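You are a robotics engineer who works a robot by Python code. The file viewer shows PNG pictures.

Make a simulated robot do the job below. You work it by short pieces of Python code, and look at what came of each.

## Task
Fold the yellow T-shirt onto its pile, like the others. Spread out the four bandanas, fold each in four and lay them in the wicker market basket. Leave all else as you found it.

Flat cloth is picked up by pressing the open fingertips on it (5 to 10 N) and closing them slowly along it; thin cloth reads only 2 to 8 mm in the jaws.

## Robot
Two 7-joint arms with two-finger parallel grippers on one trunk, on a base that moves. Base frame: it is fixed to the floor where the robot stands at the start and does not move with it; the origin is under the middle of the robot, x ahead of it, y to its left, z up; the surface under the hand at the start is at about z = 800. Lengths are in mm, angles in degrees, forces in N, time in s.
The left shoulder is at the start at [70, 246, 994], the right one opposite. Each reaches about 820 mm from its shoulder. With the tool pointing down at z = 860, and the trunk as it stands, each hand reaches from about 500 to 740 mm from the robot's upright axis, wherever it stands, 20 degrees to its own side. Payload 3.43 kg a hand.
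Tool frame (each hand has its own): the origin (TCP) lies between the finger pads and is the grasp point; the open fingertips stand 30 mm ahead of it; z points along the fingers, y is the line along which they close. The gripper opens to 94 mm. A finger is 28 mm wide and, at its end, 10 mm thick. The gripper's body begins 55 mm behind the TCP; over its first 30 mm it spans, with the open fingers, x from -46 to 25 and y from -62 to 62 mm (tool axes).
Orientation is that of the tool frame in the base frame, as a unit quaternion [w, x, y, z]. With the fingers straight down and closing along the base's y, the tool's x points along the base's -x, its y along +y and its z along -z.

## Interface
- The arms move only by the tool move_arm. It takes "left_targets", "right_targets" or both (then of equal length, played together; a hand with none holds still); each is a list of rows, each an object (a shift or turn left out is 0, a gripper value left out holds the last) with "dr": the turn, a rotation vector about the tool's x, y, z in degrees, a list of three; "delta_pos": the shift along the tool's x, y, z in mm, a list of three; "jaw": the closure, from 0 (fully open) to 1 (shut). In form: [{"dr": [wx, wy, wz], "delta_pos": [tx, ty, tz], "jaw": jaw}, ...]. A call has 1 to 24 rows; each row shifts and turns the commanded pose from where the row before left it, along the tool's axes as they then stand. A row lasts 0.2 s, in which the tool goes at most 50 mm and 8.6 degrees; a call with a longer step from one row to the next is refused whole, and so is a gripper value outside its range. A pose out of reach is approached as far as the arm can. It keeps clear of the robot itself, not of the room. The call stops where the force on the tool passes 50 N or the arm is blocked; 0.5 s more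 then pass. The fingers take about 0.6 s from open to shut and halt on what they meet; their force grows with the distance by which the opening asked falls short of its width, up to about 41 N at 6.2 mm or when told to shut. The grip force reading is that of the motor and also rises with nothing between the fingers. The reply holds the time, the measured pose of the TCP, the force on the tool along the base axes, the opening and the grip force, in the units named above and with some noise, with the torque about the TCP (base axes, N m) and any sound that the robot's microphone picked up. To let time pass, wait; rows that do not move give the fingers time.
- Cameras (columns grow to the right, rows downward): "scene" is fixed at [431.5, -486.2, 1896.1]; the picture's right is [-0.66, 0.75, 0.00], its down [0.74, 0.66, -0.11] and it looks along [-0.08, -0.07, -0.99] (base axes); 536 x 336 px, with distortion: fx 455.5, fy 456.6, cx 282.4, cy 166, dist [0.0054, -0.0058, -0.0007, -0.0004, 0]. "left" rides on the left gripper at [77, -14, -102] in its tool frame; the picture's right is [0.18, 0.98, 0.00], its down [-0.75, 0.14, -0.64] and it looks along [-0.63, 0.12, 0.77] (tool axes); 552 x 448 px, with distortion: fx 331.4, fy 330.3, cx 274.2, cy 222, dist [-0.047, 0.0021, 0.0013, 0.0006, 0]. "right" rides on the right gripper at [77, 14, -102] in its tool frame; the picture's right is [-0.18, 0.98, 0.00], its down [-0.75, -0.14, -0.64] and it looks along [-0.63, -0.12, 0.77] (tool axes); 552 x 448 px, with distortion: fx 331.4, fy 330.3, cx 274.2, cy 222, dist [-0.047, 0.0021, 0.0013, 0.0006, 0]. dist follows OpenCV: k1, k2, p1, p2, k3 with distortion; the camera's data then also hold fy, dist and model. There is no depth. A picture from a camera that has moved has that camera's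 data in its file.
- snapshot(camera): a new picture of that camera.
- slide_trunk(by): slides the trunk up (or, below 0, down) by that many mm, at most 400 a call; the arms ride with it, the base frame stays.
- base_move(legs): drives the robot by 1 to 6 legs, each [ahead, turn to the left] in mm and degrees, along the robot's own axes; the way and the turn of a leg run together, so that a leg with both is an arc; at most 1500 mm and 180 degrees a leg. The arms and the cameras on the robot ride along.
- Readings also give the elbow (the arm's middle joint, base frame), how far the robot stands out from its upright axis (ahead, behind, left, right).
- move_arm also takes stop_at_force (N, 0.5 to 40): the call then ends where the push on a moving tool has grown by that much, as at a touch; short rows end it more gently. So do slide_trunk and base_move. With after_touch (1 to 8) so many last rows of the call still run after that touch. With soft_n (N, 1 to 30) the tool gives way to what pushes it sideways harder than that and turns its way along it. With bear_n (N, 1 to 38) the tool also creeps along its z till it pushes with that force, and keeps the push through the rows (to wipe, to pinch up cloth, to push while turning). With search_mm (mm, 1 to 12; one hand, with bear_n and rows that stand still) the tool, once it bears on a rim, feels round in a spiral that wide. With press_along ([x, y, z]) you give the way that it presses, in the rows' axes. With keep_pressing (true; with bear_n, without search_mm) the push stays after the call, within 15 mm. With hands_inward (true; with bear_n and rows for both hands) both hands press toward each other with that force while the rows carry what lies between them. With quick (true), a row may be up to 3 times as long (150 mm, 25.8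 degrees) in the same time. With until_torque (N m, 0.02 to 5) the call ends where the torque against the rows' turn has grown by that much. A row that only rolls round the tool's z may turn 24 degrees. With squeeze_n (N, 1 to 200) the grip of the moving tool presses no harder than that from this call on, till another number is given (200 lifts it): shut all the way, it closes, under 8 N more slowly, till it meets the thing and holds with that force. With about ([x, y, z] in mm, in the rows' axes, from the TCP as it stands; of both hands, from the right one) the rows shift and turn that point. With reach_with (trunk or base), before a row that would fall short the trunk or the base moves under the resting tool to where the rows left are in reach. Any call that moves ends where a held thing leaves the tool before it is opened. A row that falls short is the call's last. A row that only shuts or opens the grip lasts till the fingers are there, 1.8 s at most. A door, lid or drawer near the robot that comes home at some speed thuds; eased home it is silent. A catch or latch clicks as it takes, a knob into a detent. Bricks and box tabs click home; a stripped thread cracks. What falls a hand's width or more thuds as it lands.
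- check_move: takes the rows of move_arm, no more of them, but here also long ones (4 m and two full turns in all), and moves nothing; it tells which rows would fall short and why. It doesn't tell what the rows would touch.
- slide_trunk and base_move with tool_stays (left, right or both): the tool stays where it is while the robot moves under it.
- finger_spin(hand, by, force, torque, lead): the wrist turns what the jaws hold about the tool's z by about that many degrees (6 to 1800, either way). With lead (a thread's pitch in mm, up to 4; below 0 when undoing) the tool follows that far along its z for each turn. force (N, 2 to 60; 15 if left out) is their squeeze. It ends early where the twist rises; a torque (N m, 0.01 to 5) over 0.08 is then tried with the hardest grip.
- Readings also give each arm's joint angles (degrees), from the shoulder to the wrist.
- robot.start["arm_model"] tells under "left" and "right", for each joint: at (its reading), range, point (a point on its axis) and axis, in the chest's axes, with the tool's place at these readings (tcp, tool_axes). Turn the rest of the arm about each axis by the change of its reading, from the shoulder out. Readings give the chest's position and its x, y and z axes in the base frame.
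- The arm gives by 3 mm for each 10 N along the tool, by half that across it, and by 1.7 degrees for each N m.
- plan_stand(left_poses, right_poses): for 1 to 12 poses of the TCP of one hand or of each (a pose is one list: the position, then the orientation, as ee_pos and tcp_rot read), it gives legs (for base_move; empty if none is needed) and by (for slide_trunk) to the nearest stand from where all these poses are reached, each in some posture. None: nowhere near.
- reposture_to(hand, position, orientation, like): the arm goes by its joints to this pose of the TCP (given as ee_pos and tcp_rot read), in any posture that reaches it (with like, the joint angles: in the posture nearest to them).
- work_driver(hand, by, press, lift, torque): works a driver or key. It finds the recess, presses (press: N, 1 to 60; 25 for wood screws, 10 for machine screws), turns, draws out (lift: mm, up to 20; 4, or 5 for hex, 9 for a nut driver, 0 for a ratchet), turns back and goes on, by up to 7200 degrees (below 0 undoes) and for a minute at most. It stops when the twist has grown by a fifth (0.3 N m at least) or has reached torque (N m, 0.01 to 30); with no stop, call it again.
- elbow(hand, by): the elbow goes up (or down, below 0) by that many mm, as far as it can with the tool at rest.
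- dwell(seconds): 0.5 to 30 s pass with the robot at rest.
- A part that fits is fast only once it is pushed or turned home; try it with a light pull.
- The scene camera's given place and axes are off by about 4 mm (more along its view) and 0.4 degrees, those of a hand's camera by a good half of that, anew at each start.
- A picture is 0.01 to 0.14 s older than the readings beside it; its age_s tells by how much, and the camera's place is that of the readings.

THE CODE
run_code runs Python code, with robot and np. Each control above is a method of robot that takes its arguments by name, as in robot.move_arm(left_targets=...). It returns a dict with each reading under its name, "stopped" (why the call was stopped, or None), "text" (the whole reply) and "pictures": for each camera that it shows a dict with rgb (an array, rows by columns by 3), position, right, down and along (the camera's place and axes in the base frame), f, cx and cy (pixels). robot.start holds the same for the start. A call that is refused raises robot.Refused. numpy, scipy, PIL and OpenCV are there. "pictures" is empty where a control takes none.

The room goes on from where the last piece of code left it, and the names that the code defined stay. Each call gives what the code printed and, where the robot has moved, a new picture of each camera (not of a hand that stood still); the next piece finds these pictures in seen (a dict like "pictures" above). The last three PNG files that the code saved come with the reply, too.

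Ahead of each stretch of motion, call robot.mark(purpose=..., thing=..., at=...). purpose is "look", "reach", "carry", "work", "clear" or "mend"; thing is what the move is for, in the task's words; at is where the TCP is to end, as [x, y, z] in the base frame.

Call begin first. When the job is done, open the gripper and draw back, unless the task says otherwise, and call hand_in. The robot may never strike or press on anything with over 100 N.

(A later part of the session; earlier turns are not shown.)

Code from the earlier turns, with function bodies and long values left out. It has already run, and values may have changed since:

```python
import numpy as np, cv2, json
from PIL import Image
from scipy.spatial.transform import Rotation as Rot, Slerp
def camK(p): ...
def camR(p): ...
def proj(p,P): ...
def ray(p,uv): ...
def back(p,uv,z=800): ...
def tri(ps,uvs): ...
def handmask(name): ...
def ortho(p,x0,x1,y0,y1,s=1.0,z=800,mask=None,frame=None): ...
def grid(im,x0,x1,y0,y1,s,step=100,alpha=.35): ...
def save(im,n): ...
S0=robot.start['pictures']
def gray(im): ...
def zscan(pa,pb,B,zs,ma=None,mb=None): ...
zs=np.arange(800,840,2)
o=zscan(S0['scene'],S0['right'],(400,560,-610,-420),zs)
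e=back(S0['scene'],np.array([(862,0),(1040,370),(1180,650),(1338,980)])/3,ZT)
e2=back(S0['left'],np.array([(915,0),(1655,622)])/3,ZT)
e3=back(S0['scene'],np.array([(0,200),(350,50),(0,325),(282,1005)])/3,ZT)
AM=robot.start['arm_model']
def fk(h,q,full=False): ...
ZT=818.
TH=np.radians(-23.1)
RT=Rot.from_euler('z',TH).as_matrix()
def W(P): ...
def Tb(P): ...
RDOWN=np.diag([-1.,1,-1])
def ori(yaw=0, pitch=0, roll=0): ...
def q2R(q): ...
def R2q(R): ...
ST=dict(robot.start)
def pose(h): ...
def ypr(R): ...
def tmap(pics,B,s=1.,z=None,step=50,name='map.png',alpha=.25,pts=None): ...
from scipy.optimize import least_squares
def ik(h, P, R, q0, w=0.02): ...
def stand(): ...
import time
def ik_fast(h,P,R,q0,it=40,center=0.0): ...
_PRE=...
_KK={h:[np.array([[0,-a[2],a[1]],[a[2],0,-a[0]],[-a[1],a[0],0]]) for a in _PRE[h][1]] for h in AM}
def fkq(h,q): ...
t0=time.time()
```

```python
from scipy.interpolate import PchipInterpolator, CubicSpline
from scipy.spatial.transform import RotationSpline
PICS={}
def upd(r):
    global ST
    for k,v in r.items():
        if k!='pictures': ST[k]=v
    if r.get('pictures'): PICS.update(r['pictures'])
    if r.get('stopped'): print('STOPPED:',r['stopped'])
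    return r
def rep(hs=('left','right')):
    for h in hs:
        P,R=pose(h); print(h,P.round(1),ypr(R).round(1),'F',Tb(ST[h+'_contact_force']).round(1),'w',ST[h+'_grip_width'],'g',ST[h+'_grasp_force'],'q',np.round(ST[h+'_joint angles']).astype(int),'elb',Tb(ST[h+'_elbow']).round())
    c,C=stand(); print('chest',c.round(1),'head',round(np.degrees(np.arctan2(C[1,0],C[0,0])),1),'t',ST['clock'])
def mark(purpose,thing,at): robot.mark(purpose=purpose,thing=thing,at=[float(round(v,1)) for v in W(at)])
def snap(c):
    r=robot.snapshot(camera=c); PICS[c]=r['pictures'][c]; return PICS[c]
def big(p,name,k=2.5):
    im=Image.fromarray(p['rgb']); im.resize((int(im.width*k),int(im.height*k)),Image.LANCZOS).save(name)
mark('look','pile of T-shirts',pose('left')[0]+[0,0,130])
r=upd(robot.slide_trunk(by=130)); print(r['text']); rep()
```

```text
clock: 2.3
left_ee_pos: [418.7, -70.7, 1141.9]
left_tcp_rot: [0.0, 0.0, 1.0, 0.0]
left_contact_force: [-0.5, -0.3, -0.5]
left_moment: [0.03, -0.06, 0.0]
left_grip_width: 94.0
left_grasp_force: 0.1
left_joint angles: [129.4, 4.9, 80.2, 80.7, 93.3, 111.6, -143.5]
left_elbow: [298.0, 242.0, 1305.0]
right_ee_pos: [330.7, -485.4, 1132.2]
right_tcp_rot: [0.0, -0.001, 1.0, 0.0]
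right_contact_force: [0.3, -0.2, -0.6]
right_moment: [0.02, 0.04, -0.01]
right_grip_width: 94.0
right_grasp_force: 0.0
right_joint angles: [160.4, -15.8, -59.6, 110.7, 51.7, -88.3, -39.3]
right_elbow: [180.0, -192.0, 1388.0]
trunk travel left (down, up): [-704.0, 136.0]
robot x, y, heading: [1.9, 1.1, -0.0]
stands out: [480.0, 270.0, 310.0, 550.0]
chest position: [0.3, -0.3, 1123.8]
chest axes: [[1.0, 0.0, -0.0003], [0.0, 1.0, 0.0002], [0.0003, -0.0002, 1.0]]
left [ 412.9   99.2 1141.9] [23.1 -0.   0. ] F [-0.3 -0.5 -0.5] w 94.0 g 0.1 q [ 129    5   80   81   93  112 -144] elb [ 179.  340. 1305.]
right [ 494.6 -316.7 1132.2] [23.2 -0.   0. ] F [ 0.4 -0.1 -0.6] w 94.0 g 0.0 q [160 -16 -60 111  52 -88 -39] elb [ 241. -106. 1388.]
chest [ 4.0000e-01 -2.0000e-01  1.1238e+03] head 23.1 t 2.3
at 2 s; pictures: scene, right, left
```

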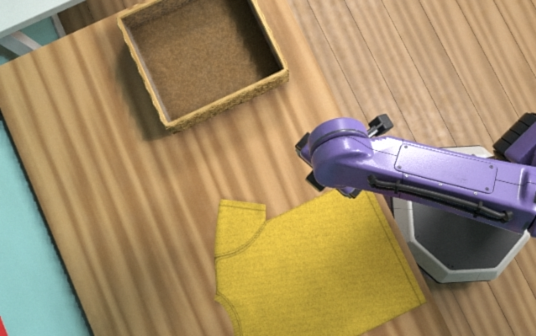

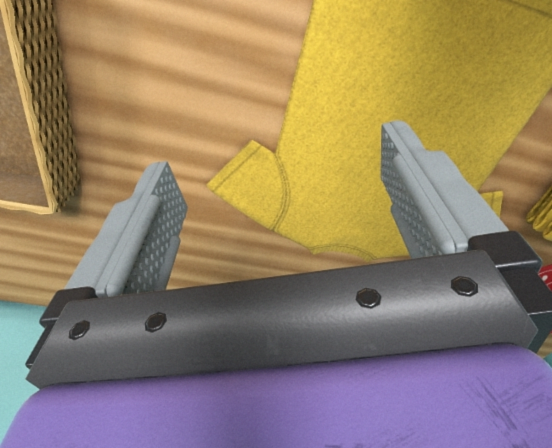

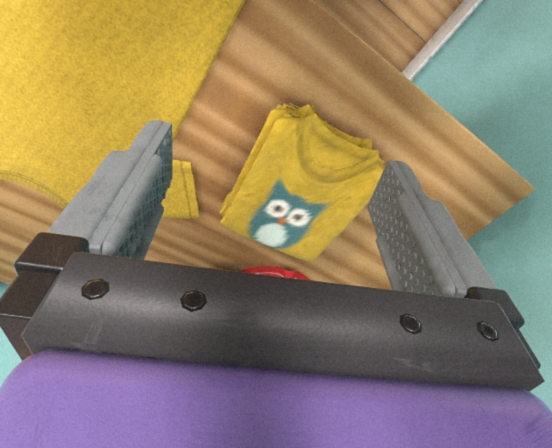

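```python
S1=dict(seen)
def crop(p,box,name,k=5):
    im=Image.fromarray(p['rgb']).crop(box); im.resize((im.width*k,im.height*k),Image.LANCZOS).save(name)
crop(S1['left'],(190,80,410,290),'a.png',6)
def zscanT(pa,pb,B,zs,ma=None,mb=None):
    o=[]
    for z in zs:
        a,m1=ortho(pa,*B,s=1,z=z,mask=ma,frame=W); b,m2=ortho(pb,*B,s=1,z=z,mask=mb,frame=W); m=m1&m2
        A=a[m].astype(float); Bb=b[m].astype(float); A-=A.mean(0); Bb-=Bb.mean(0)
        o.append((A*Bb).sum()/np.sqrt((A*A).sum()*(Bb*Bb).sum()))
    return np.array(o)
zs=np.arange(810,890,3); o=zscanT(S0['left'],S1['left'],(520,580,190,290),zs,handmask('left'),handmask('left')); print(zs[o.argmax()],o.round(2))
zs=np.arange(810,830,1); o=zscanT(S0['right'],S1['right'],(590,700,-390,-240),zs,handmask('right'),handmask('right')); print(zs[o.argmax()],o.round(3))
tmap([('left',S1['left'])],(400,800,50,450),2.5,z=850,name='b.png')
tmap([('right',S1['right']),('left',S1['left'])],(330,880,-450,200),2,z=819,name='c.png')
```

```text
855 [0.25 0.24 0.25 0.27 0.33 0.4  0.52 0.64 0.73 0.8  0.84 0.87 0.89 0.91
 0.92 0.93 0.92 0.91 0.87 0.83 0.78 0.72 0.66 0.59 0.52 0.44 0.34]
810 [0.785 0.774 0.763 0.752 0.74  0.728 0.717 0.706 0.695 0.684 0.673 0.661
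 0.65  0.638 0.626 0.614 0.602 0.589 0.576 0.564]
at 2 s; pictures: a.png, b.png, c.png
```

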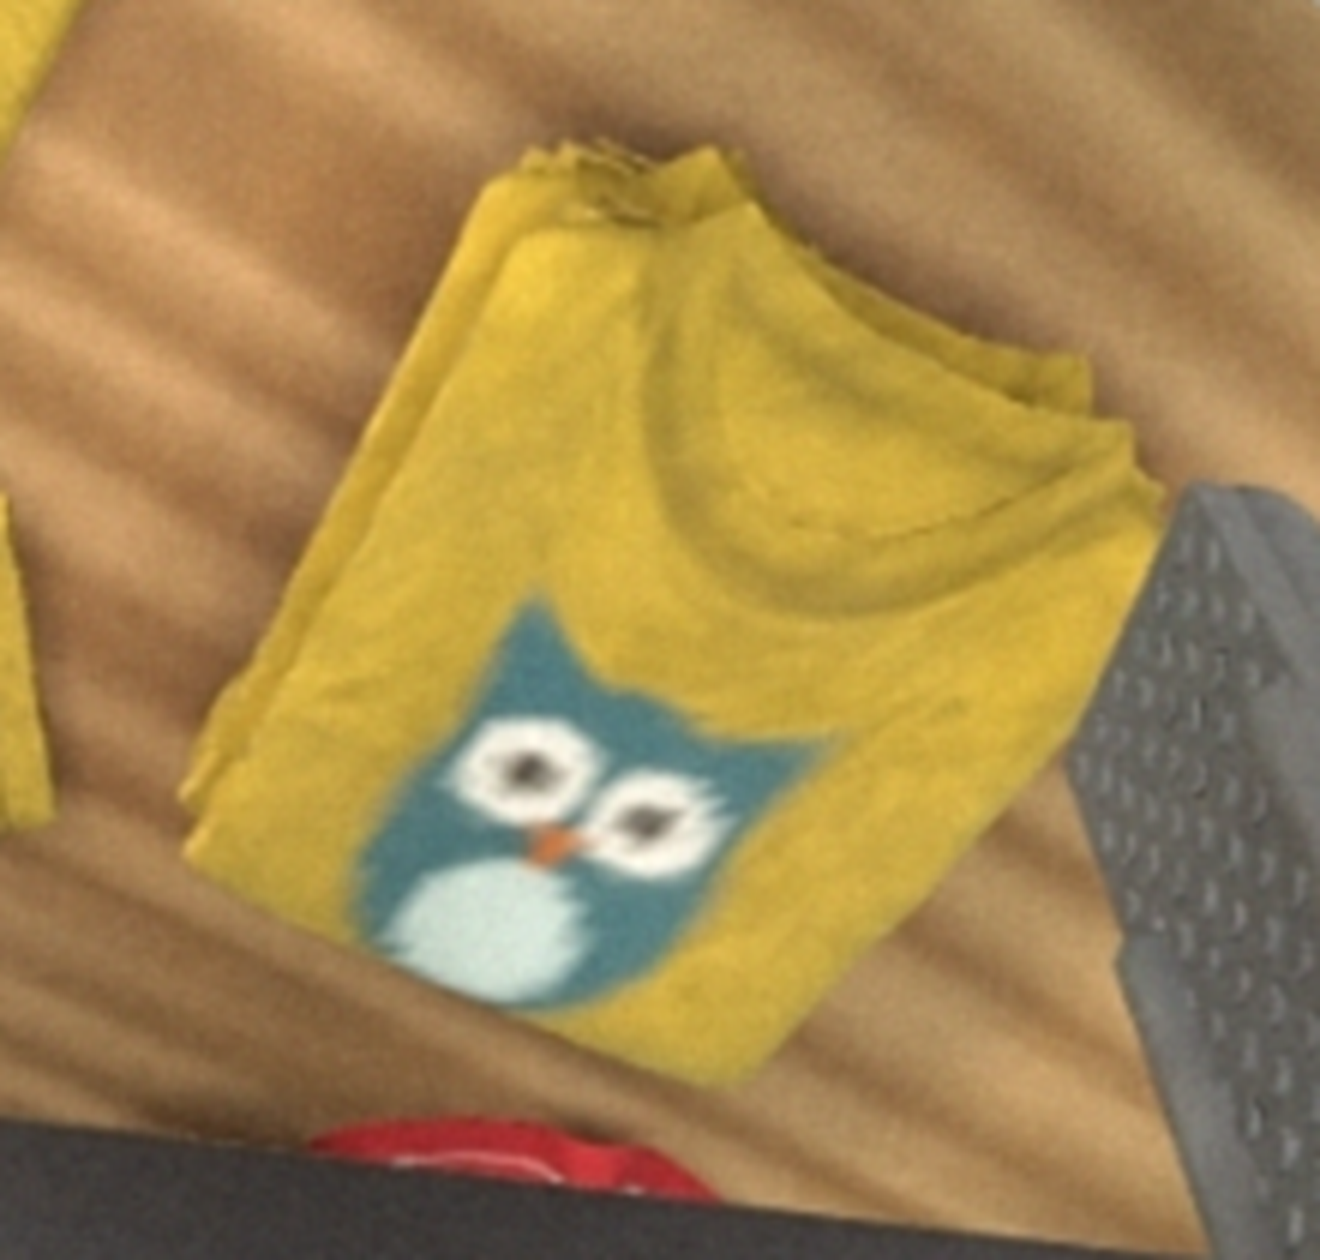

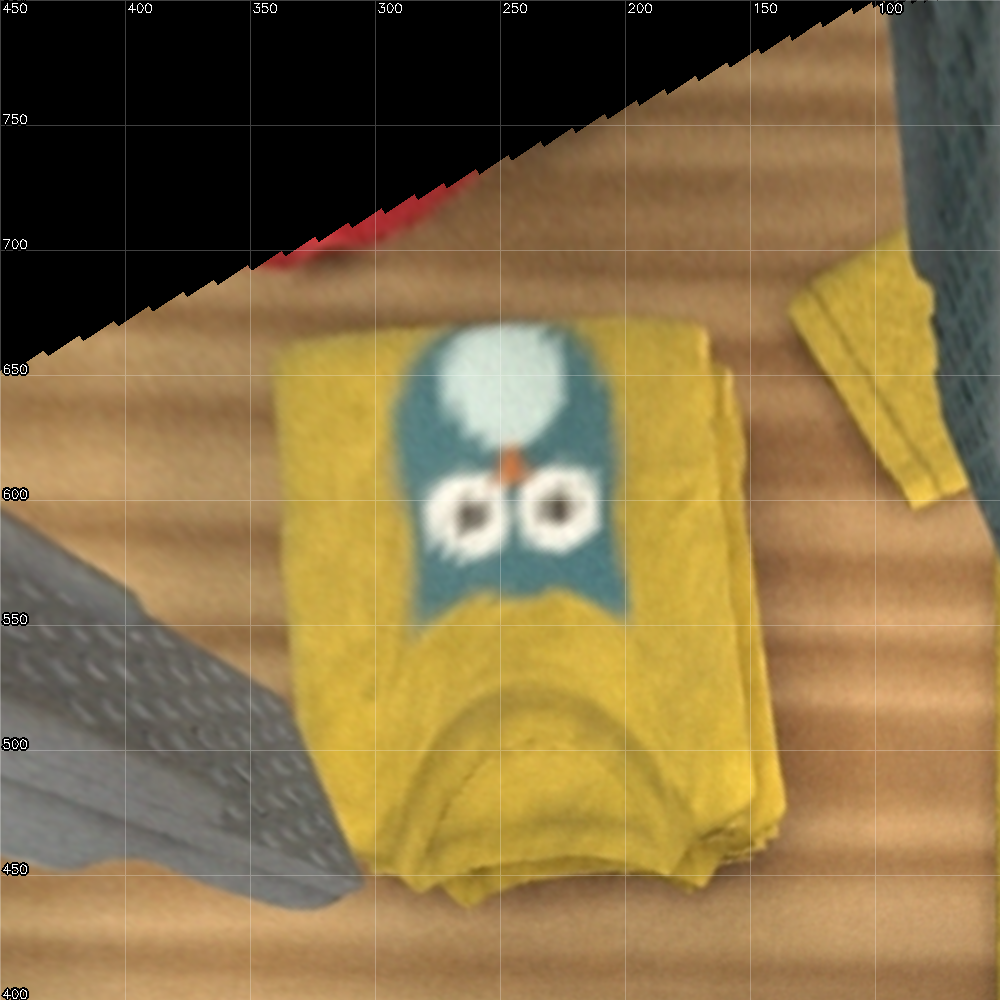

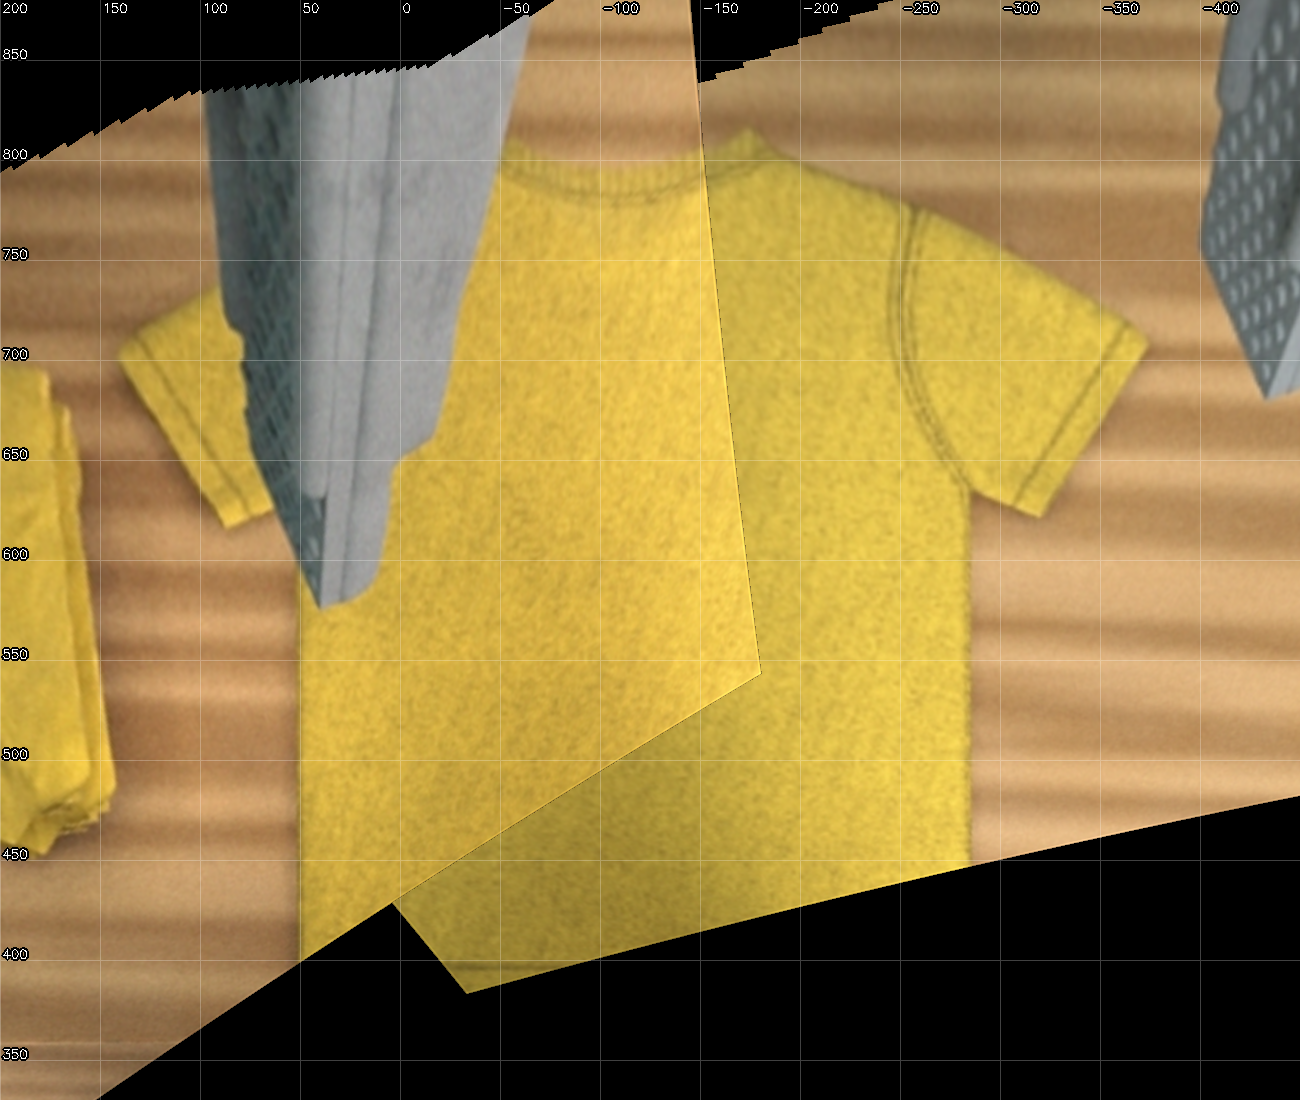

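```python
p=S1['scene']; im=cv2.resize(p['rgb'],None,fx=5,fy=5,interpolation=cv2.INTER_CUBIC)
for z in (0,200,300,500,820):
    pts=np.array([[0,0,z],[100,0,z],[200,0,z],[270,0,z]]); uv=proj(p,pts)
    print(z,uv.round())
    for q in uv: cv2.circle(im,(int(q[0]*5+2),int(q[1]*5+2)),5,(255,0,0),-1); cv2.putText(im,str(z),(int(q[0]*5+8),int(q[1]*5)),0,.6,(255,255,0),2)
save(im[500:,1700:],'a.png')
def P7(P,R): return [float(v) for v in W(P)]+R2q(RT@R)
Lp=[P7([775,-52,848],ori(-90)),P7([400,-52,860],ori(-90))]
Rp=[P7([775,-182,848],ori(90)),P7([400,-182,860],ori(90))]
r=robot.plan_stand(left_poses=Lp,right_poses=Rp); print(r)
Lp=[P7([690,-345,848],ori(0)),P7([690,-70,860],ori(0,0,-35))]
Rp=[P7([390,-270,848],ori(0)),P7([390,-140,860],ori(0,0,-35))]
r=robot.plan_stand(left_poses=Lp,right_poses=Rp); print(r)
Rp=[P7([1000,-345,848],ori(0))]
r=robot.plan_stand(right_poses=Rp); print(r)
```

```text
0 [[439. 214.]
 [424. 233.]
 [408. 251.]
 [397. 264.]]
200 [[458. 214.]
 [441. 235.]
 [423. 256.]
 [411. 270.]]
300 [[469. 214.]
 [451. 236.]
 [432. 258.]
 [419. 274.]]
500 [[496. 214.]
 [475. 239.]
 [454. 265.]
 [439. 282.]]
820 [[559. 215.]
 [533. 247.]
 [506. 280.]
 [487. 303.]]
{'stopped': None, 'text': 'legs: [[0.0, -45.0], [212.1, 0.0], [0.0, 15.0]]\nby: 100.0', 'legs': [[0.0, -45.0], [212.1, 0.0], [0.0, 15.0]], 'by': 100.0, 'pictures': {}}
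{'stopped': None, 'text': 'legs: [[0.0, -26.6], [167.7, 0.0], [0.0, -33.4]]\nby: 0.0', 'legs': [[0.0, -26.6], [167.7, 0.0], [0.0, -33.4]], 'by': 0.0, 'pictures': {}}
{'stopped': None, 'text': 'legs: [[0.0, -45.0], [318.2, 0.0], [0.0, 60.0]]\nby: -100.0', 'legs': [[0.0, -45.0], [318.2, 0.0], [0.0, 60.0]], 'by': -100.0, 'pictures': {}}
at 2 s; pictures: scene, a.png
```

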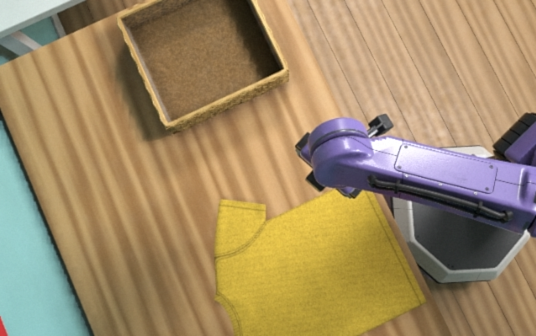

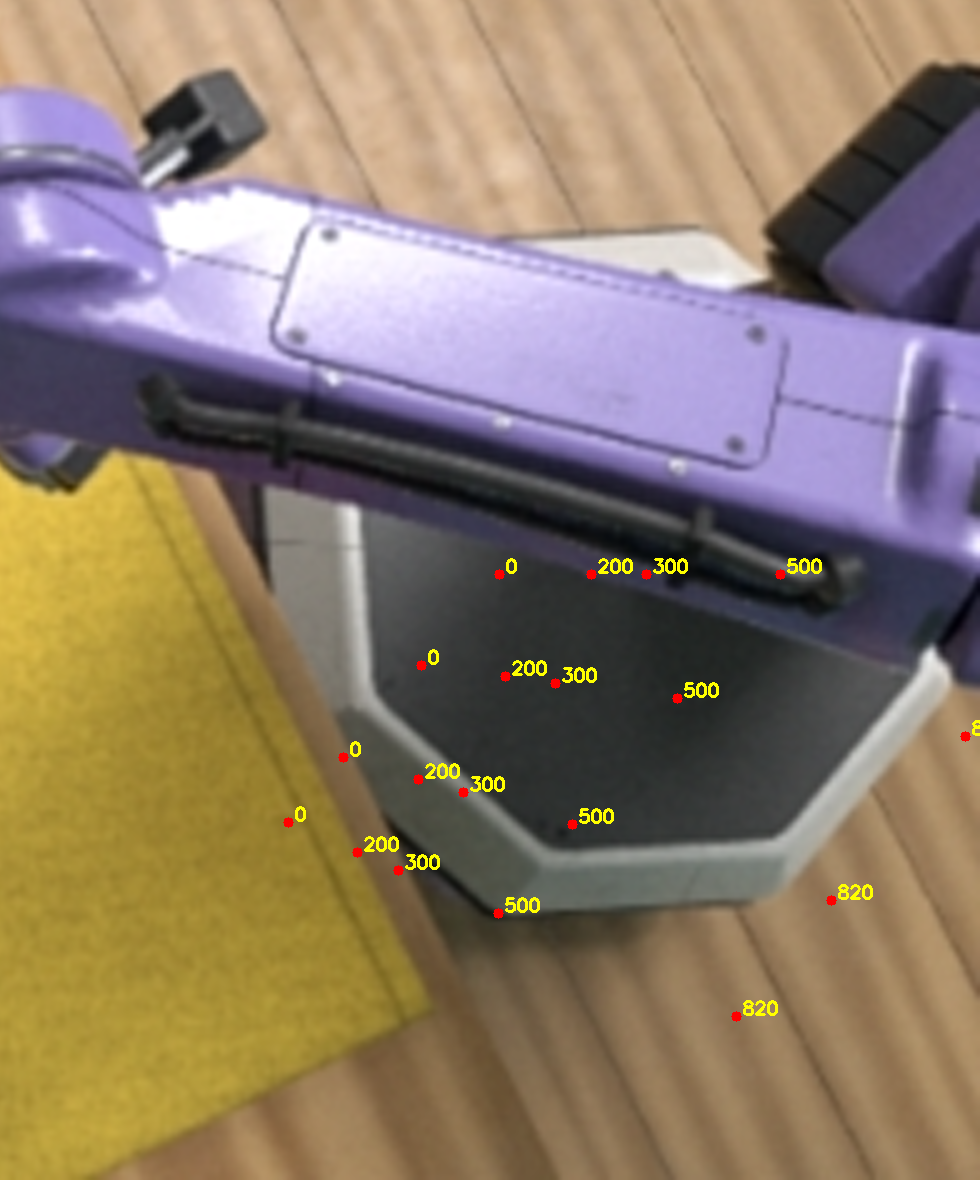

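```python
def segd(a,b,c,d,n=8):
    t=np.linspace(0,1,n)[:,None]; P=a+(b-a)*t; v=d-c; L=v@v
    s=np.clip((P-c)@v/max(L,1e-9),0,1)[:,None]
    return np.linalg.norm(P-(c+s*v),axis=1).min()
def caps(h,q):
    p,T,pts,axs=fkq(h,q); sg=-1 if h=='left' else 1
    return [(pts[0],pts[1],65),(pts[1],pts[3],55),(pts[3],pts[5],48),(pts[5],p-T[:,2]*80,52),(p-T[:,2]*70-T[:,1]*35-T[:,0]*10,p-T[:,2]*70+T[:,1]*35-T[:,0]*10,35),(p-T[:,2]*40,p+T[:,2]*20,20),(p+T@np.array([50,0,-110]),p+T@np.array([80,14*sg,-105]),22)]
CHEST=[(np.array([20,-150,0.]),np.array([20,150,0.]),95),(np.array([-20,0,-150.]),np.array([-20,0,100.]),95)]
def clr(A,B): return min(segd(a,b,c,d)-r-s for a,b,r in A for c,d,s in B)
def family(h,P,R,seeds=None):
    # solutions over the elbow's swing, in the start's wrist branch
    out=[]; q,n=ik_fast(h,P,R,AM[h]['at'] if seeds is None else seeds)
    if n>1: return out
    rng=np.array(AM[h]['range']); out.append(q)
    for sgn in (1,-1):
        qq=q.copy(); prev=None
        for k in range(14):
            p,T,pts,axs=fkq(h,qq); J=np.vstack([np.cross(axs,p-pts).T,axs.T*250]); nv=np.linalg.svd(J)[2][-1]
            nv=nv*sgn*np.sign(nv[1]+1e-9) if prev is None else nv*np.sign(nv@prev); prev=nv
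            q2=qq+nv*14
            if (q2<rng[:,0]+1).any() or (q2>rng[:,1]-1).any(): break
            qq,n=ik_fast(h,P,R,q2,it=5)
            if n>1: break
            out.append(qq)
    return out
def toChest(st,P,R):
    C=Rot.from_euler('z',st[2],degrees=True).as_matrix(); return C.T@(np.array(P,float)-[st[0],st[1],st[3]]),C.T@R
def margin(h,q):
    rng=np.array(AM[h]['range']); return np.minimum(q-rng[:,0],rng[:,1]-q).min()
def pairscore(st,L,R_):
    FL=family('left',*toChest(st,*L))[::2]; FR=family('right',*toChest(st,*R_))[::2]
    if not FL or not FR: return None
    CL=[caps('left',q) for q in FL]; CR=[caps('right',q) for q in FR]
    M=np.array([[min(clr(a[2:],b),clr(b[2:],a),clr(a[3:],CHEST),clr(b[3:],CHEST)) for b in CR] for a in CL])
    return int(M.max()),int((M>10).mean()*100),int(max(margin('left',q) for q in FL)),int(max(margin('right',q) for q in FR))
t0=time.time()
N0=([390,-270,848],ori(0,0,0)); N1=([390,-135,860],ori(0,0,-30)); F0=([680,-340,848],ori(0,20,0)); F1=([680,-60,860],ori(0,20,-30))
for st in [(90,-117,0,1124),(120,-117,0,1124),(90,-117,15,1124),(60,-117,15,1124)]:
    print('opt1',st,pairscore(st,N0,F0),pairscore(st,N1,F1))
for st in [(120,-117,0,1124),(90,-117,-15,1124),(90,-117,-25,1124),(60,-117,-25,1124),(120,-117,-20,1124)]:
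    print('opt3',st,pairscore(st,F0,N0),pairscore(st,F1,N1))
print(time.time()-t0)
```

```text
opt1 (90, -117, 0, 1124) (102, 100, 15, 48) None
opt1 (120, -117, 0, 1124) (102, 100, 14, 41) (63, 100, 5, 5)
opt1 (90, -117, 15, 1124) None (91, 100, 22, 30)
opt1 (60, -117, 15, 1124) None (73, 87, 28, 27)
opt3 (120, -117, 0, 1124) None (100, 100, 35, 18)
opt3 (90, -117, -15, 1124) (72, 100, 13, 15) (107, 100, 37, 12)
opt3 (90, -117, -25, 1124) (99, 100, 34, 23) (79, 100, 28, 3)
opt3 (60, -117, -25, 1124) (84, 100, 31, 30) (103, 100, 34, 3)
opt3 (120, -117, -20, 1124) (102, 100, 26, 13) (69, 100, 26, 8)
1.5695250034332275
at 2 s; pictures: none, as the robot has not moved
```

```python
def best(h,st,P,R):
    F=family(h,*toChest(st,P,R))
    if not F: return None
    m=[margin(h,q) for q in F]; return F[int(np.argmax(m))].round().astype(int).tolist(),len(F)
for st in [(130,-117,0,1124),(150,-117,0,1124),(150,-117,0,1080),(130,-117,8,1124),(150,-117,5,1124)]:
    F0=([680,-340,848],ori(0,10,0)); F1=([680,-60,860],ori(0,25,-25))
    print(st,pairscore(st,N0,F0),pairscore(st,N1,F1))
    print('  ',best('left',st,*N0),best('left',st,*N1),best('right',st,*F0),best('right',st,*F1))
    for nm,(a,b) in dict(A0=(([780,-45,848],ori(-90)),([780,-190,848],ori(90))),A1=(([400,-45,870],ori(-90,0,20)),([400,-190,870],ori(90,0,-20))),B0=(([770,-42,848],ori(0,10)),([770,-192,848],ori(0,10))),B1=(([410,-42,870],ori(0,30)),([410,-192,870],ori(0,30)))).items():
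        print('  ',nm,pairscore(st,a,b),best('left',st,*a))
```

```text
(130, -117, 0, 1124) (93, 100, 14, 46) (76, 100, 4, 13)
   ([67, -8, 89, 99, 28, 119, -114], 16) ([56, 40, 95, 140, 34, 81, -107], 29) ([111, 42, 49, 98, -68, -65, 69], 15) ([78, -10, 86, 60, -86, -124, 120], 12)
   A0 None None
   A1 None None
   B0 (10, 100, 18, 37) ([99, 9, 55, 60, 89, 70, -153], 14)
   B1 None None
(150, -117, 0, 1124) (75, 100, 13, 41) (65, 85, 1, 15)
   ([61, -9, 91, 101, 19, 125, -116], 15) ([56, 40, 93, 143, 30, 81, -103], 29) ([116, 41, 42, 103, -68, -61, 71], 15) ([73, -8, 91, 66, -88, -133, 126], 13)
   A0 None None
   A1 None None
   B0 (10, 100, 23, 41) ([101, 12, 55, 68, 87, 69, -148], 16)
   B1 None None
(150, -117, 0, 1080) (59, 100, 12, 39) None
   ([77, -10, 90, 103, 39, 116, -106], 15) None ([117, 46, 49, 105, -65, -71, 73], 15) ([81, -7, 89, 69, -77, -135, 129], 10)
   A0 None None
   A1 None None
   B0 (10, 100, 21, 42) ([106, 13, 56, 70, 88, 73, -150], 15)
   B1 None None
(130, -117, 8, 1124) (70, 100, 6, 37) (85, 87, 10, 26)
   ([63, -16, 90, 93, 22, 122, -123], 13) ([127, 5, 47, 134, 62, 13, -50], 28) ([131, 40, 21, 106, -63, -48, 65], 15) ([74, 3, 92, 73, -84, -135, 130], 15)
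   A0 None None
   A1 None ([114, 16, 60, 143, 44, 81, -170], 8)
   B0 (10, 100, 7, 53) ([94, -7, 56, 41, 92, 75, -165], 10)
   B1 None None
(150, -117, 5, 1124) (61, 100, 9, 35) (65, 87, 5, 22)
   ([61, -14, 90, 98, 19, 125, -120], 14) ([57, 35, 93, 139, 33, 82, -108], 28) ([132, 33, 19, 108, -59, -42, 63], 15) ([77, 0, 88, 74, -81, -133, 132], 15)
   A0 (41, 100, 18, 43) ([82, -4, 87, 33, -62, -99, -27], 15)
   A1 None None
   B0 (10, 100, 17, 50) ([99, 3, 56, 58, 89, 71, -154], 14)
   B1 None None
at 2 s; pictures: none, as the robot has not moved
```

```python
def base():
    x,y,h=ST['robot x, y, heading']; p=Tb([x,y,0]); return p[0],p[1],h-np.degrees(TH)
def wrap(a): return (a+180)%360-180
print(base())
u,v,h=base(); du,dv=120-u,-117-v; a=np.degrees(np.arctan2(dv,du))
legs=[[0,float(wrap(a-h))],[float(np.hypot(du,dv)),0],[0,float(-a)]]; print(legs)
mark('reach','yellow T-shirt',[538,-187,1142])
r=upd(robot.base_move(legs=legs)); rep(); print(base(), ST['stands out']); print(r['text'][-300:])
```

```text
(np.float64(1.316090016647384), np.float64(1.7572441686006783), np.float64(23.1))
[[0, -68.11769591792186], [167.89625824138307, 0], [0, 45.01769591792186]]
left [ 527.  -207.8 1142.5] [-2.3 -0.   0. ] F [0.2 0.1 0.1] w 94.0 g 0.1 q [ 130    5   80   81   93  112 -144] elb [ 420.  109. 1305.]
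right [ 422.1 -619.3 1132.7] [-2.2 -0.   0. ] F [ 0.3  0.4 -1.1] w 94.0 g 0.1 q [161 -16 -60 111  52 -88 -39] elb [ 283. -320. 1388.]
chest [ 112.2 -121.1 1123.8] head -2.3 t 9.2
(np.float64(113.0825226391016), np.float64(-121.36434020575021), np.float64(-2.299999999999997)) [480.0, 270.0, 310.0, 550.0]
.2]
right_elbow: [135.0, -406.0, 1388.0]
trunk travel left (down, up): [-704.0, 136.0]
robot x, y, heading: [56.4, -156.0, -25.4]
stands out: [480.0, 270.0, 310.0, 550.0]
chest position: [55.7, -155.4, 1123.8]
chest axes: [[0.9031, -0.4295, -0.0002], [0.4295, 0.9031, -0.0002], [0.0003, 0.0001, 1.0]]
at 9 s; pictures: scene, right, left
```

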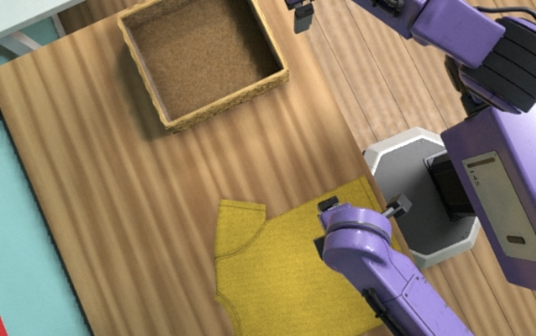

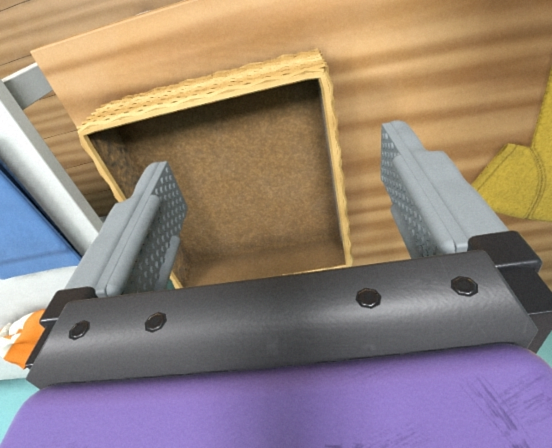

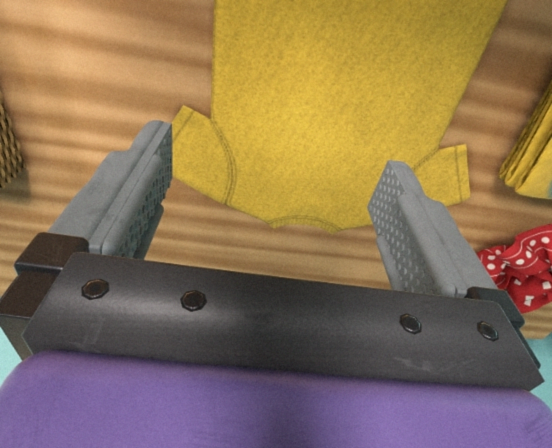

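```python
S2=dict(seen)
tmap([('left',S2['left'])],(330,1000,-500,450),1.5,z=819,name='a.png')
tmap([('scene',S2['scene'])],(330,880,-450,200),2,z=819,name='b.png')
for a,b in [((288,70),(322,70)),((166,126),(348,268))]:
    X,e=tri([S2['scene'],S2['right']],[a,b]); print(Tb(X).round(),np.round(e,1))
big(S2['right'],'c.png',2.5)
```

```text
[ 442. -572.  890.] [6.7 6.7]
[ 742. -572.  889.] [5. 5.]
at 9 s; pictures: a.png, b.png, c.png
```

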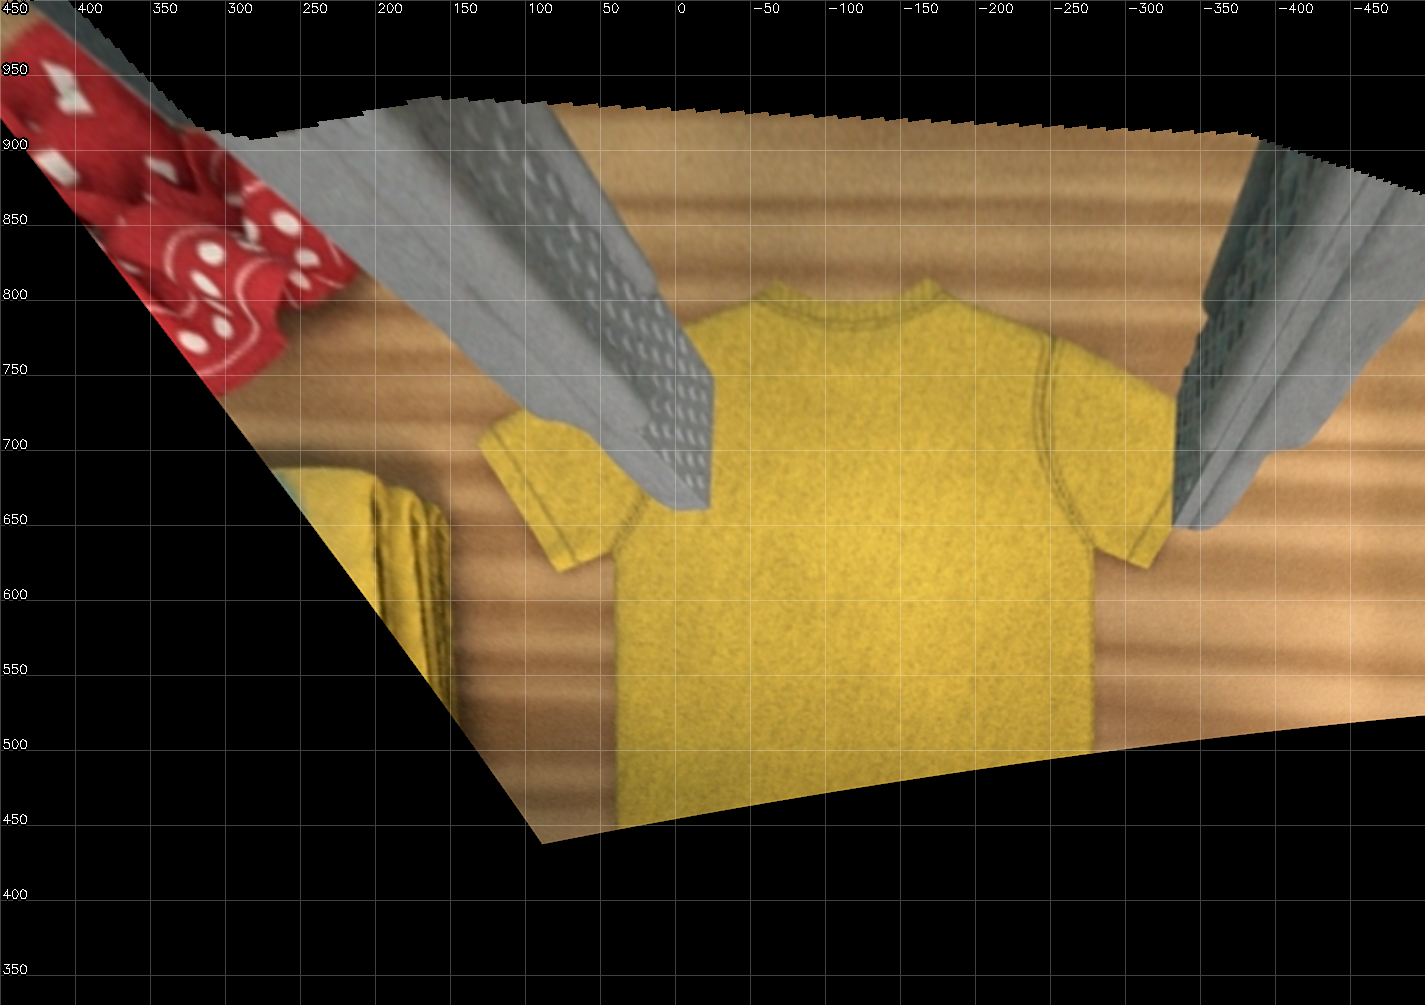

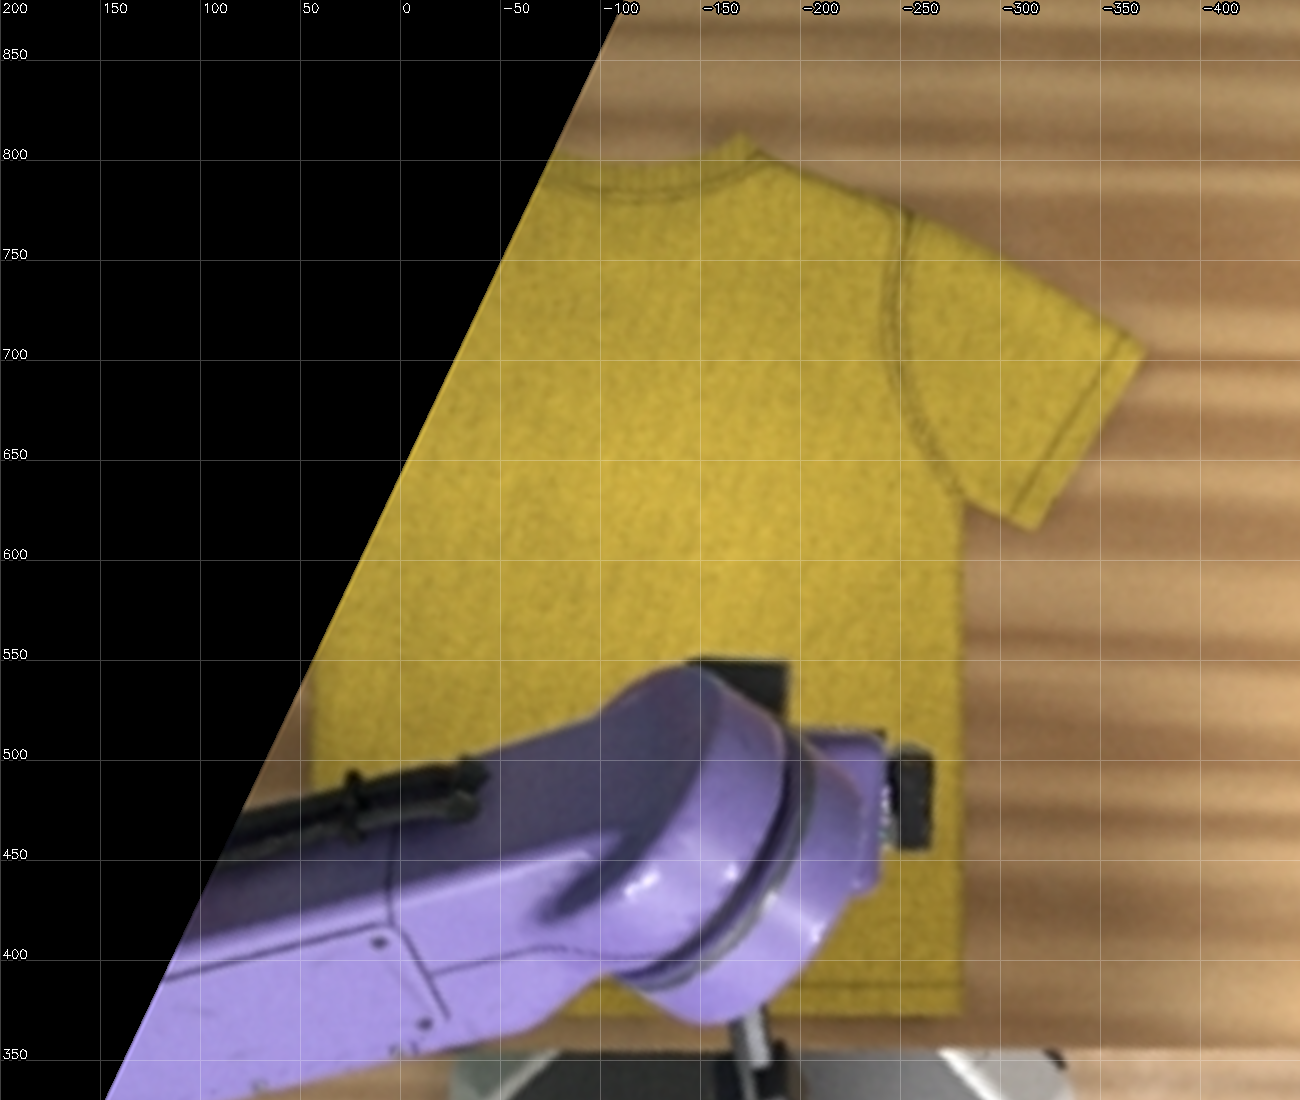

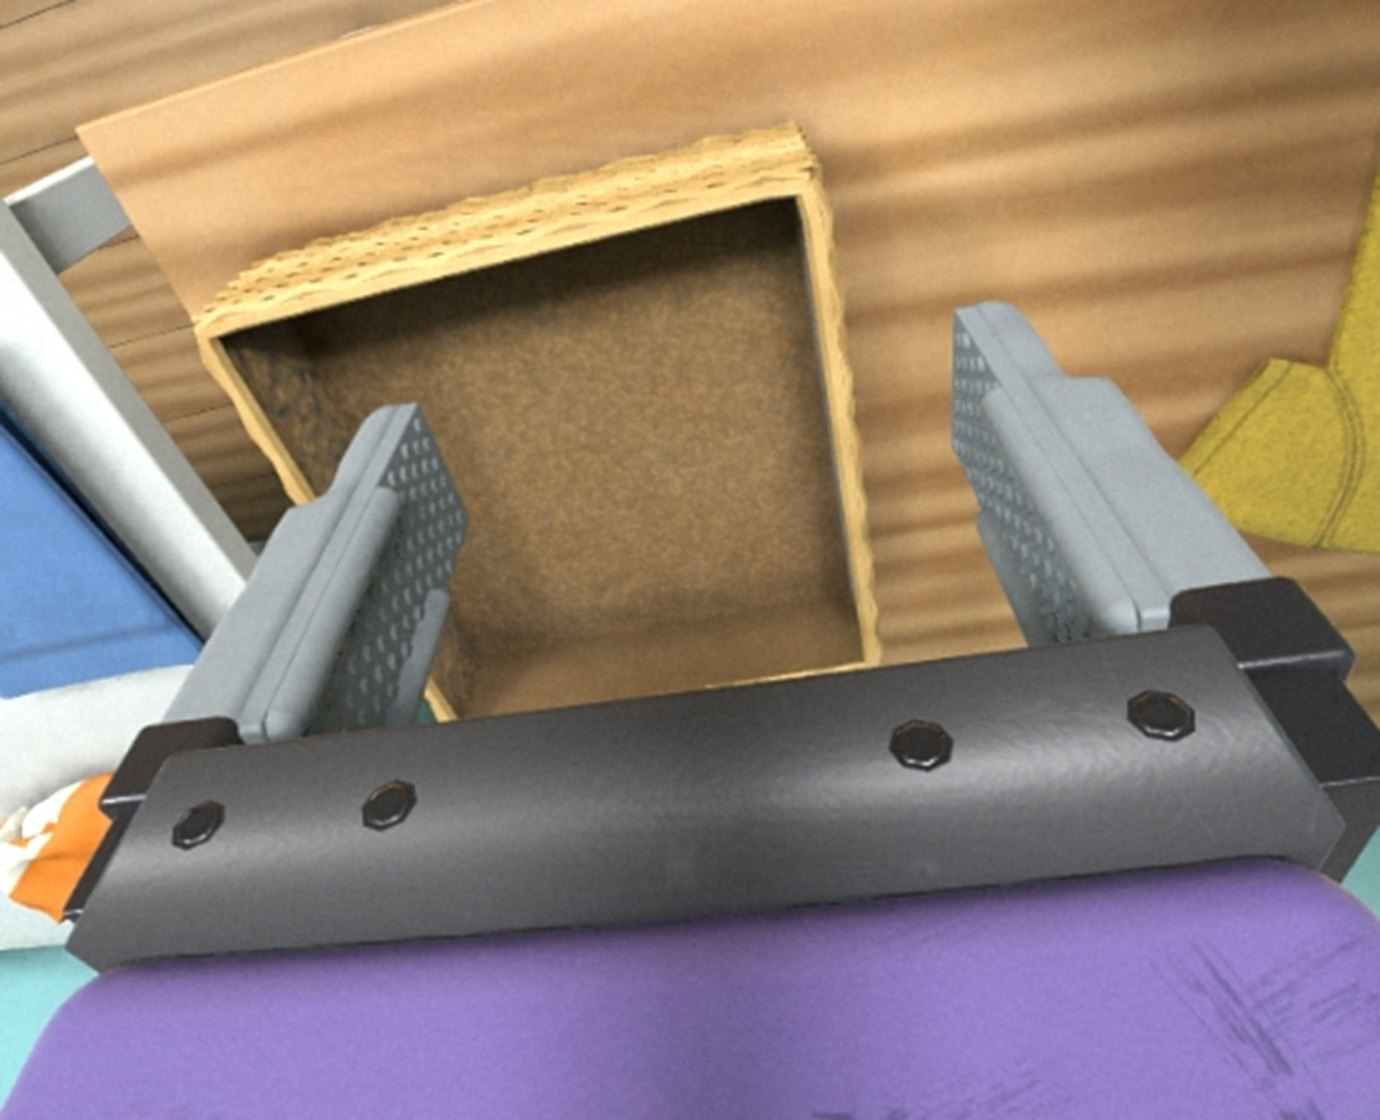

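```python
JAW={'left':0.,'right':0.}
def jw(w): return float(np.clip(1-w/94.,0,1))
def rows_from(h,Ps,Rs,Js=None,start=None):
    P,R=pose(h) if start is None else start; rows=[]
    for i,(p,r) in enumerate(zip(Ps,Rs)):
        row={'delta_pos':[float(x) for x in R.T@(p-P)],'dr':[float(x) for x in Rot.from_matrix(R.T@r).as_rotvec(degrees=True)]}
        if Js is not None and Js[i] is not None: row['jaw']=float(np.clip(Js[i],0,1))
        rows.append(row); P,R=p,r
    return rows
def plan(L=None,R=None,v=42,w=7.8,n=None,ease=(2.,2.),starts=None,smooth='pchip'):
    # waypoints (P,R[,opening]); both hands pass their k-th waypoints together
    H={h:wp for h,wp in (('left',L),('right',R)) if wp}
    K=max(len(x) for x in H.values()); D={}
    for h,wp in H.items():
        assert len(wp)==K
        s=pose(h) if not starts or h not in starts else starts[h]
        Ps=[s[0]]; Rs=[s[1]]; Js=[JAW[h]]
        for x in wp:
            Ps.append(np.array(x[0],float)); Rs.append(Rs[-1] if x[1] is None else x[1]); Js.append(jw(x[2]) if len(x)>2 and x[2] is not None else Js[-1])
        D[h]=(np.array(Ps),Rot.from_matrix(np.array(Rs)),np.array(Js),s)
    seg=np.full(K,.05)
    for h,(Ps,Rs,Js,s) in D.items():
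        seg=np.maximum(seg,np.maximum(np.linalg.norm(np.diff(Ps,axis=0),axis=1)/v,np.degrees((Rs[:-1].inv()*Rs[1:]).magnitude())/w))
    t=np.r_[0,np.cumsum(seg)]; tt=np.linspace(0,t[-1],600); F={}
    for h,(Ps,Rs,Js,s) in D.items():
        fp=PchipInterpolator(t,Ps) if smooth=='pchip' else CubicSpline(t,Ps,bc_type='natural')
        F[h]=(fp,Slerp(t,Rs))
    c=np.full(599,1e-6)
    for h,(fp,fr) in F.items():
        r=fr(tt); c=np.maximum(c,np.maximum(np.linalg.norm(np.diff(fp(tt),axis=0),axis=1)/v,np.degrees((r[:-1].inv()*r[1:]).magnitude())/w))
    S=np.r_[0,np.cumsum(c)]
    def prof(N):
        k=np.arange(N); a=np.ones(N)
        if ease[0]>0: a=np.minimum(a,(k+1)/(ease[0]+1))
        if ease[1]>0: a=np.minimum(a,(N-k)/(ease[1]+1))
        return a
    N=1
    while prof(N).sum()<S[-1]: N+=1
    if n: N=max(N,n)
    a=prof(N); ts=np.clip(np.interp(np.cumsum(a)/a.sum()*S[-1],S,tt),0,t[-1]); out={}
    for h,(Ps,Rs,Js,s) in D.items():
        J=np.interp(ts,t,Js); chg=np.ptp(Js)>1e-6
        out[h]=rows_from(h,F[h][0](ts),F[h][1](ts).as_matrix(),J if chg else None,start=s)
    return out
def run(pl,**kw):
    N=len(next(iter(pl.values()))); nch=int(np.ceil(N/24)); sz=int(np.ceil(N/nch))
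    for i in range(0,N,sz):
        r=upd(robot.move_arm(**{h+'_targets':rows[i:i+sz] for h,rows in pl.items()},**kw))
        for h,rows in pl.items():
            for row in rows[i:i+sz]:
                if 'jaw' in row: JAW[h]=row['jaw']
        extra=[l for l in r['text'].split('\n') if l.split(':')[0] not in robot.start and not l.startswith('at ')]
        if extra: print(extra)
        if r['stopped']: break
    return r
def go(L=None,R=None,v=42,w=7.8,n=None,ease=(2.,2.),smooth='pchip',**kw): return run(plan(L,R,v,w,n,ease,smooth=smooth),**kw)
def chk(L=None,R=None):
    a={}
    for h,wp in (('left',L),('right',R)):
        if wp: a[h+'_targets']=rows_from(h,[np.array(x[0],float) for x in wp],[x[1] for x in wp])
    r=robot.check_move(**a); print(r['text']); return r
def tip(P,R,y=0): # TCP for the fingertips' middle at P
    return np.array(P,float)-R@np.array([0,y,30.])
ZT=811.
Lw=[([393,-260,930],ori(0,-5,0)),([393,-260,842],ori(0,-5,0)),([393,-200,885],ori(0,-5,-15)),([393,-145,850],ori(0,-5,-30))]
Rw=[([680,-330,930],ori(0,15,0)),([680,-330,842],ori(0,15,0)),([680,-200,940],ori(0,20,-15)),([680,-80,850],ori(0,25,-30))]
r=chk(Lw,Rw); print(r.keys())
```

```text
right hand would fall short: row 3 (row 3: the arm would meet the robot's body; short by 130.0 mm and 13.0 degrees; no clear posture reaches the last pose from here; it does with the base 200.0 mm ahead and 0.0 to the left; it does with the tool turned by [-16.0, -21.0, 14.0] degrees about the base axes; with reach_with the robot looks for a place from which the rows are in reach)
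dict_keys(['stopped', 'text', 'right hand would fall short', 'pictures'])
at 9 s; pictures: scene
```

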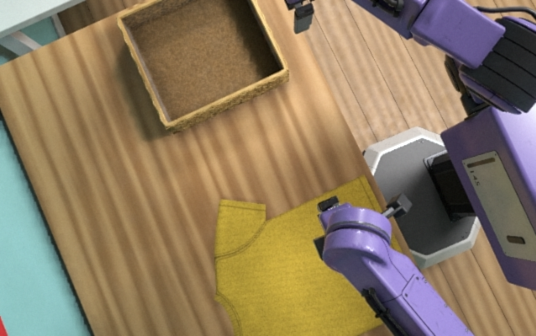

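```python
for e in [([680,-80,850],ori(0,25,0)),([680,-80,850],ori(0,25,-15)),([680,-80,850],ori(0,15,0)),([680,-80,850],ori(0,35,-25)),([680,-80,850],ori(30,35,-10)),([680,-120,850],ori(0,25,-15))]:
    print(e[0],ypr(e[1]).round()); chk(Lw,Rw[:3]+[e])
print('right only'); chk(None,Rw)
print('left away'); chk([([450,150,1000],ori(0))]*4,Rw)
st=(112.2,-121.1,-2.3,1123.8)
for q in family('right',*toChest(st,*Rw[3])): print(q.round(), fkq('right',q)[2][3].round())
```

```text
[680, -80, 850] [ 0. 25.  0.]
right hand would fall short: row 3 (row 3: the arm would meet the robot's body; short by 130.0 mm and 13.0 degrees; the last pose is in reach with the trunk moved by 100.0 mm; with reach_with the robot looks for a place from which the rows are in reach)
[680, -80, 850] [  0.  25. -15.]
right hand would fall short: row 3 (row 3: the arm would meet the robot's body; short by 130.0 mm and 13.0 degrees; the last pose is in reach with the trunk moved by 100.0 mm; with reach_with the robot looks for a place from which the rows are in reach)
[680, -80, 850] [ 0. 15.  0.]
right hand would fall short: row 3 (row 3: the arm would meet the robot's body; short by 130.0 mm and 13.0 degrees; no clear posture reaches the last pose from here; it does with the base 200.0 mm ahead and 0.0 to the left; it does with the tool turned by [27.0, -11.0, 8.0] degrees about the base axes; with reach_with the robot looks for a place from which the rows are in reach)
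[680, -80, 850] [  0.  35. -25.]
right hand would fall short: row 3 (row 3: the arm would meet the robot's body; short by 130.0 mm and 13.0 degrees; the last pose is in reach with the trunk moved by 50.0 mm; with reach_with the robot looks for a place from which the rows are in reach)
[680, -80, 850] [ 30.  35. -10.]
right hand would fall short: row 3 (row 3: the arm would meet the robot's body; short by 130.0 mm and 13.0 degrees; the last pose is in reach with the trunk moved by 100.0 mm; with reach_with the robot looks for a place from which the rows are in reach)
[680, -120, 850] [  0.  25. -15.]
right hand would fall short: row 3 (row 3: the arm would meet the robot's body; short by 130.0 mm and 13.0 degrees; the last pose is in reach with the trunk moved by 100.0 mm; with reach_with the robot looks for a place from which the rows are in reach)
right only
right hand would fall short: row 3 (row 3: the arm would meet the other arm; short by 157.0 mm and 15.0 degrees; no clear posture reaches the last pose from here; it does with the base 200.0 mm ahead and 0.0 to the left; it does with the tool turned by [-16.0, -21.0, 14.0] degrees about the base axes; with reach_with the robot looks for a place from which the rows are in reach)
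left away
right hand would fall short: row 3 (row 3: the arm would meet the robot's body; short by 130.0 mm and 13.0 degrees; no clear posture reaches the last pose from here; it does with the base 200.0 mm ahead and 0.0 to the left; it does with the tool turned by [-16.0, -21.0, 14.0] degrees about the base axes; with reach_with the robot looks for a place from which the rows are in reach)
[  91.  -22.   58.   47.  -67. -105.  109.] [ 329. -114.  -10.]
[  87.  -20.   67.   47.  -74. -111.  111.] [ 332. -122.  -27.]
[  82.  -18.   76.   47.  -82. -117.  112.] [ 332. -128.  -45.]
[  77.  -17.   84.   47.  -90. -122.  112.] [ 330. -131.  -64.]
[  72.  -17.   93.   47.  -99. -126.  112.] [ 325. -132.  -82.]
[  67.  -18.  102.   47. -108. -130.  111.] [ 317. -129. -100.]
[  62.  -19.  110.   47. -117. -132.  108.] [ 308. -125. -115.]
[  58.  -21.  118.   47. -127. -133.  105.] [ 298. -118. -127.]
at 9 s; pictures: scene
```

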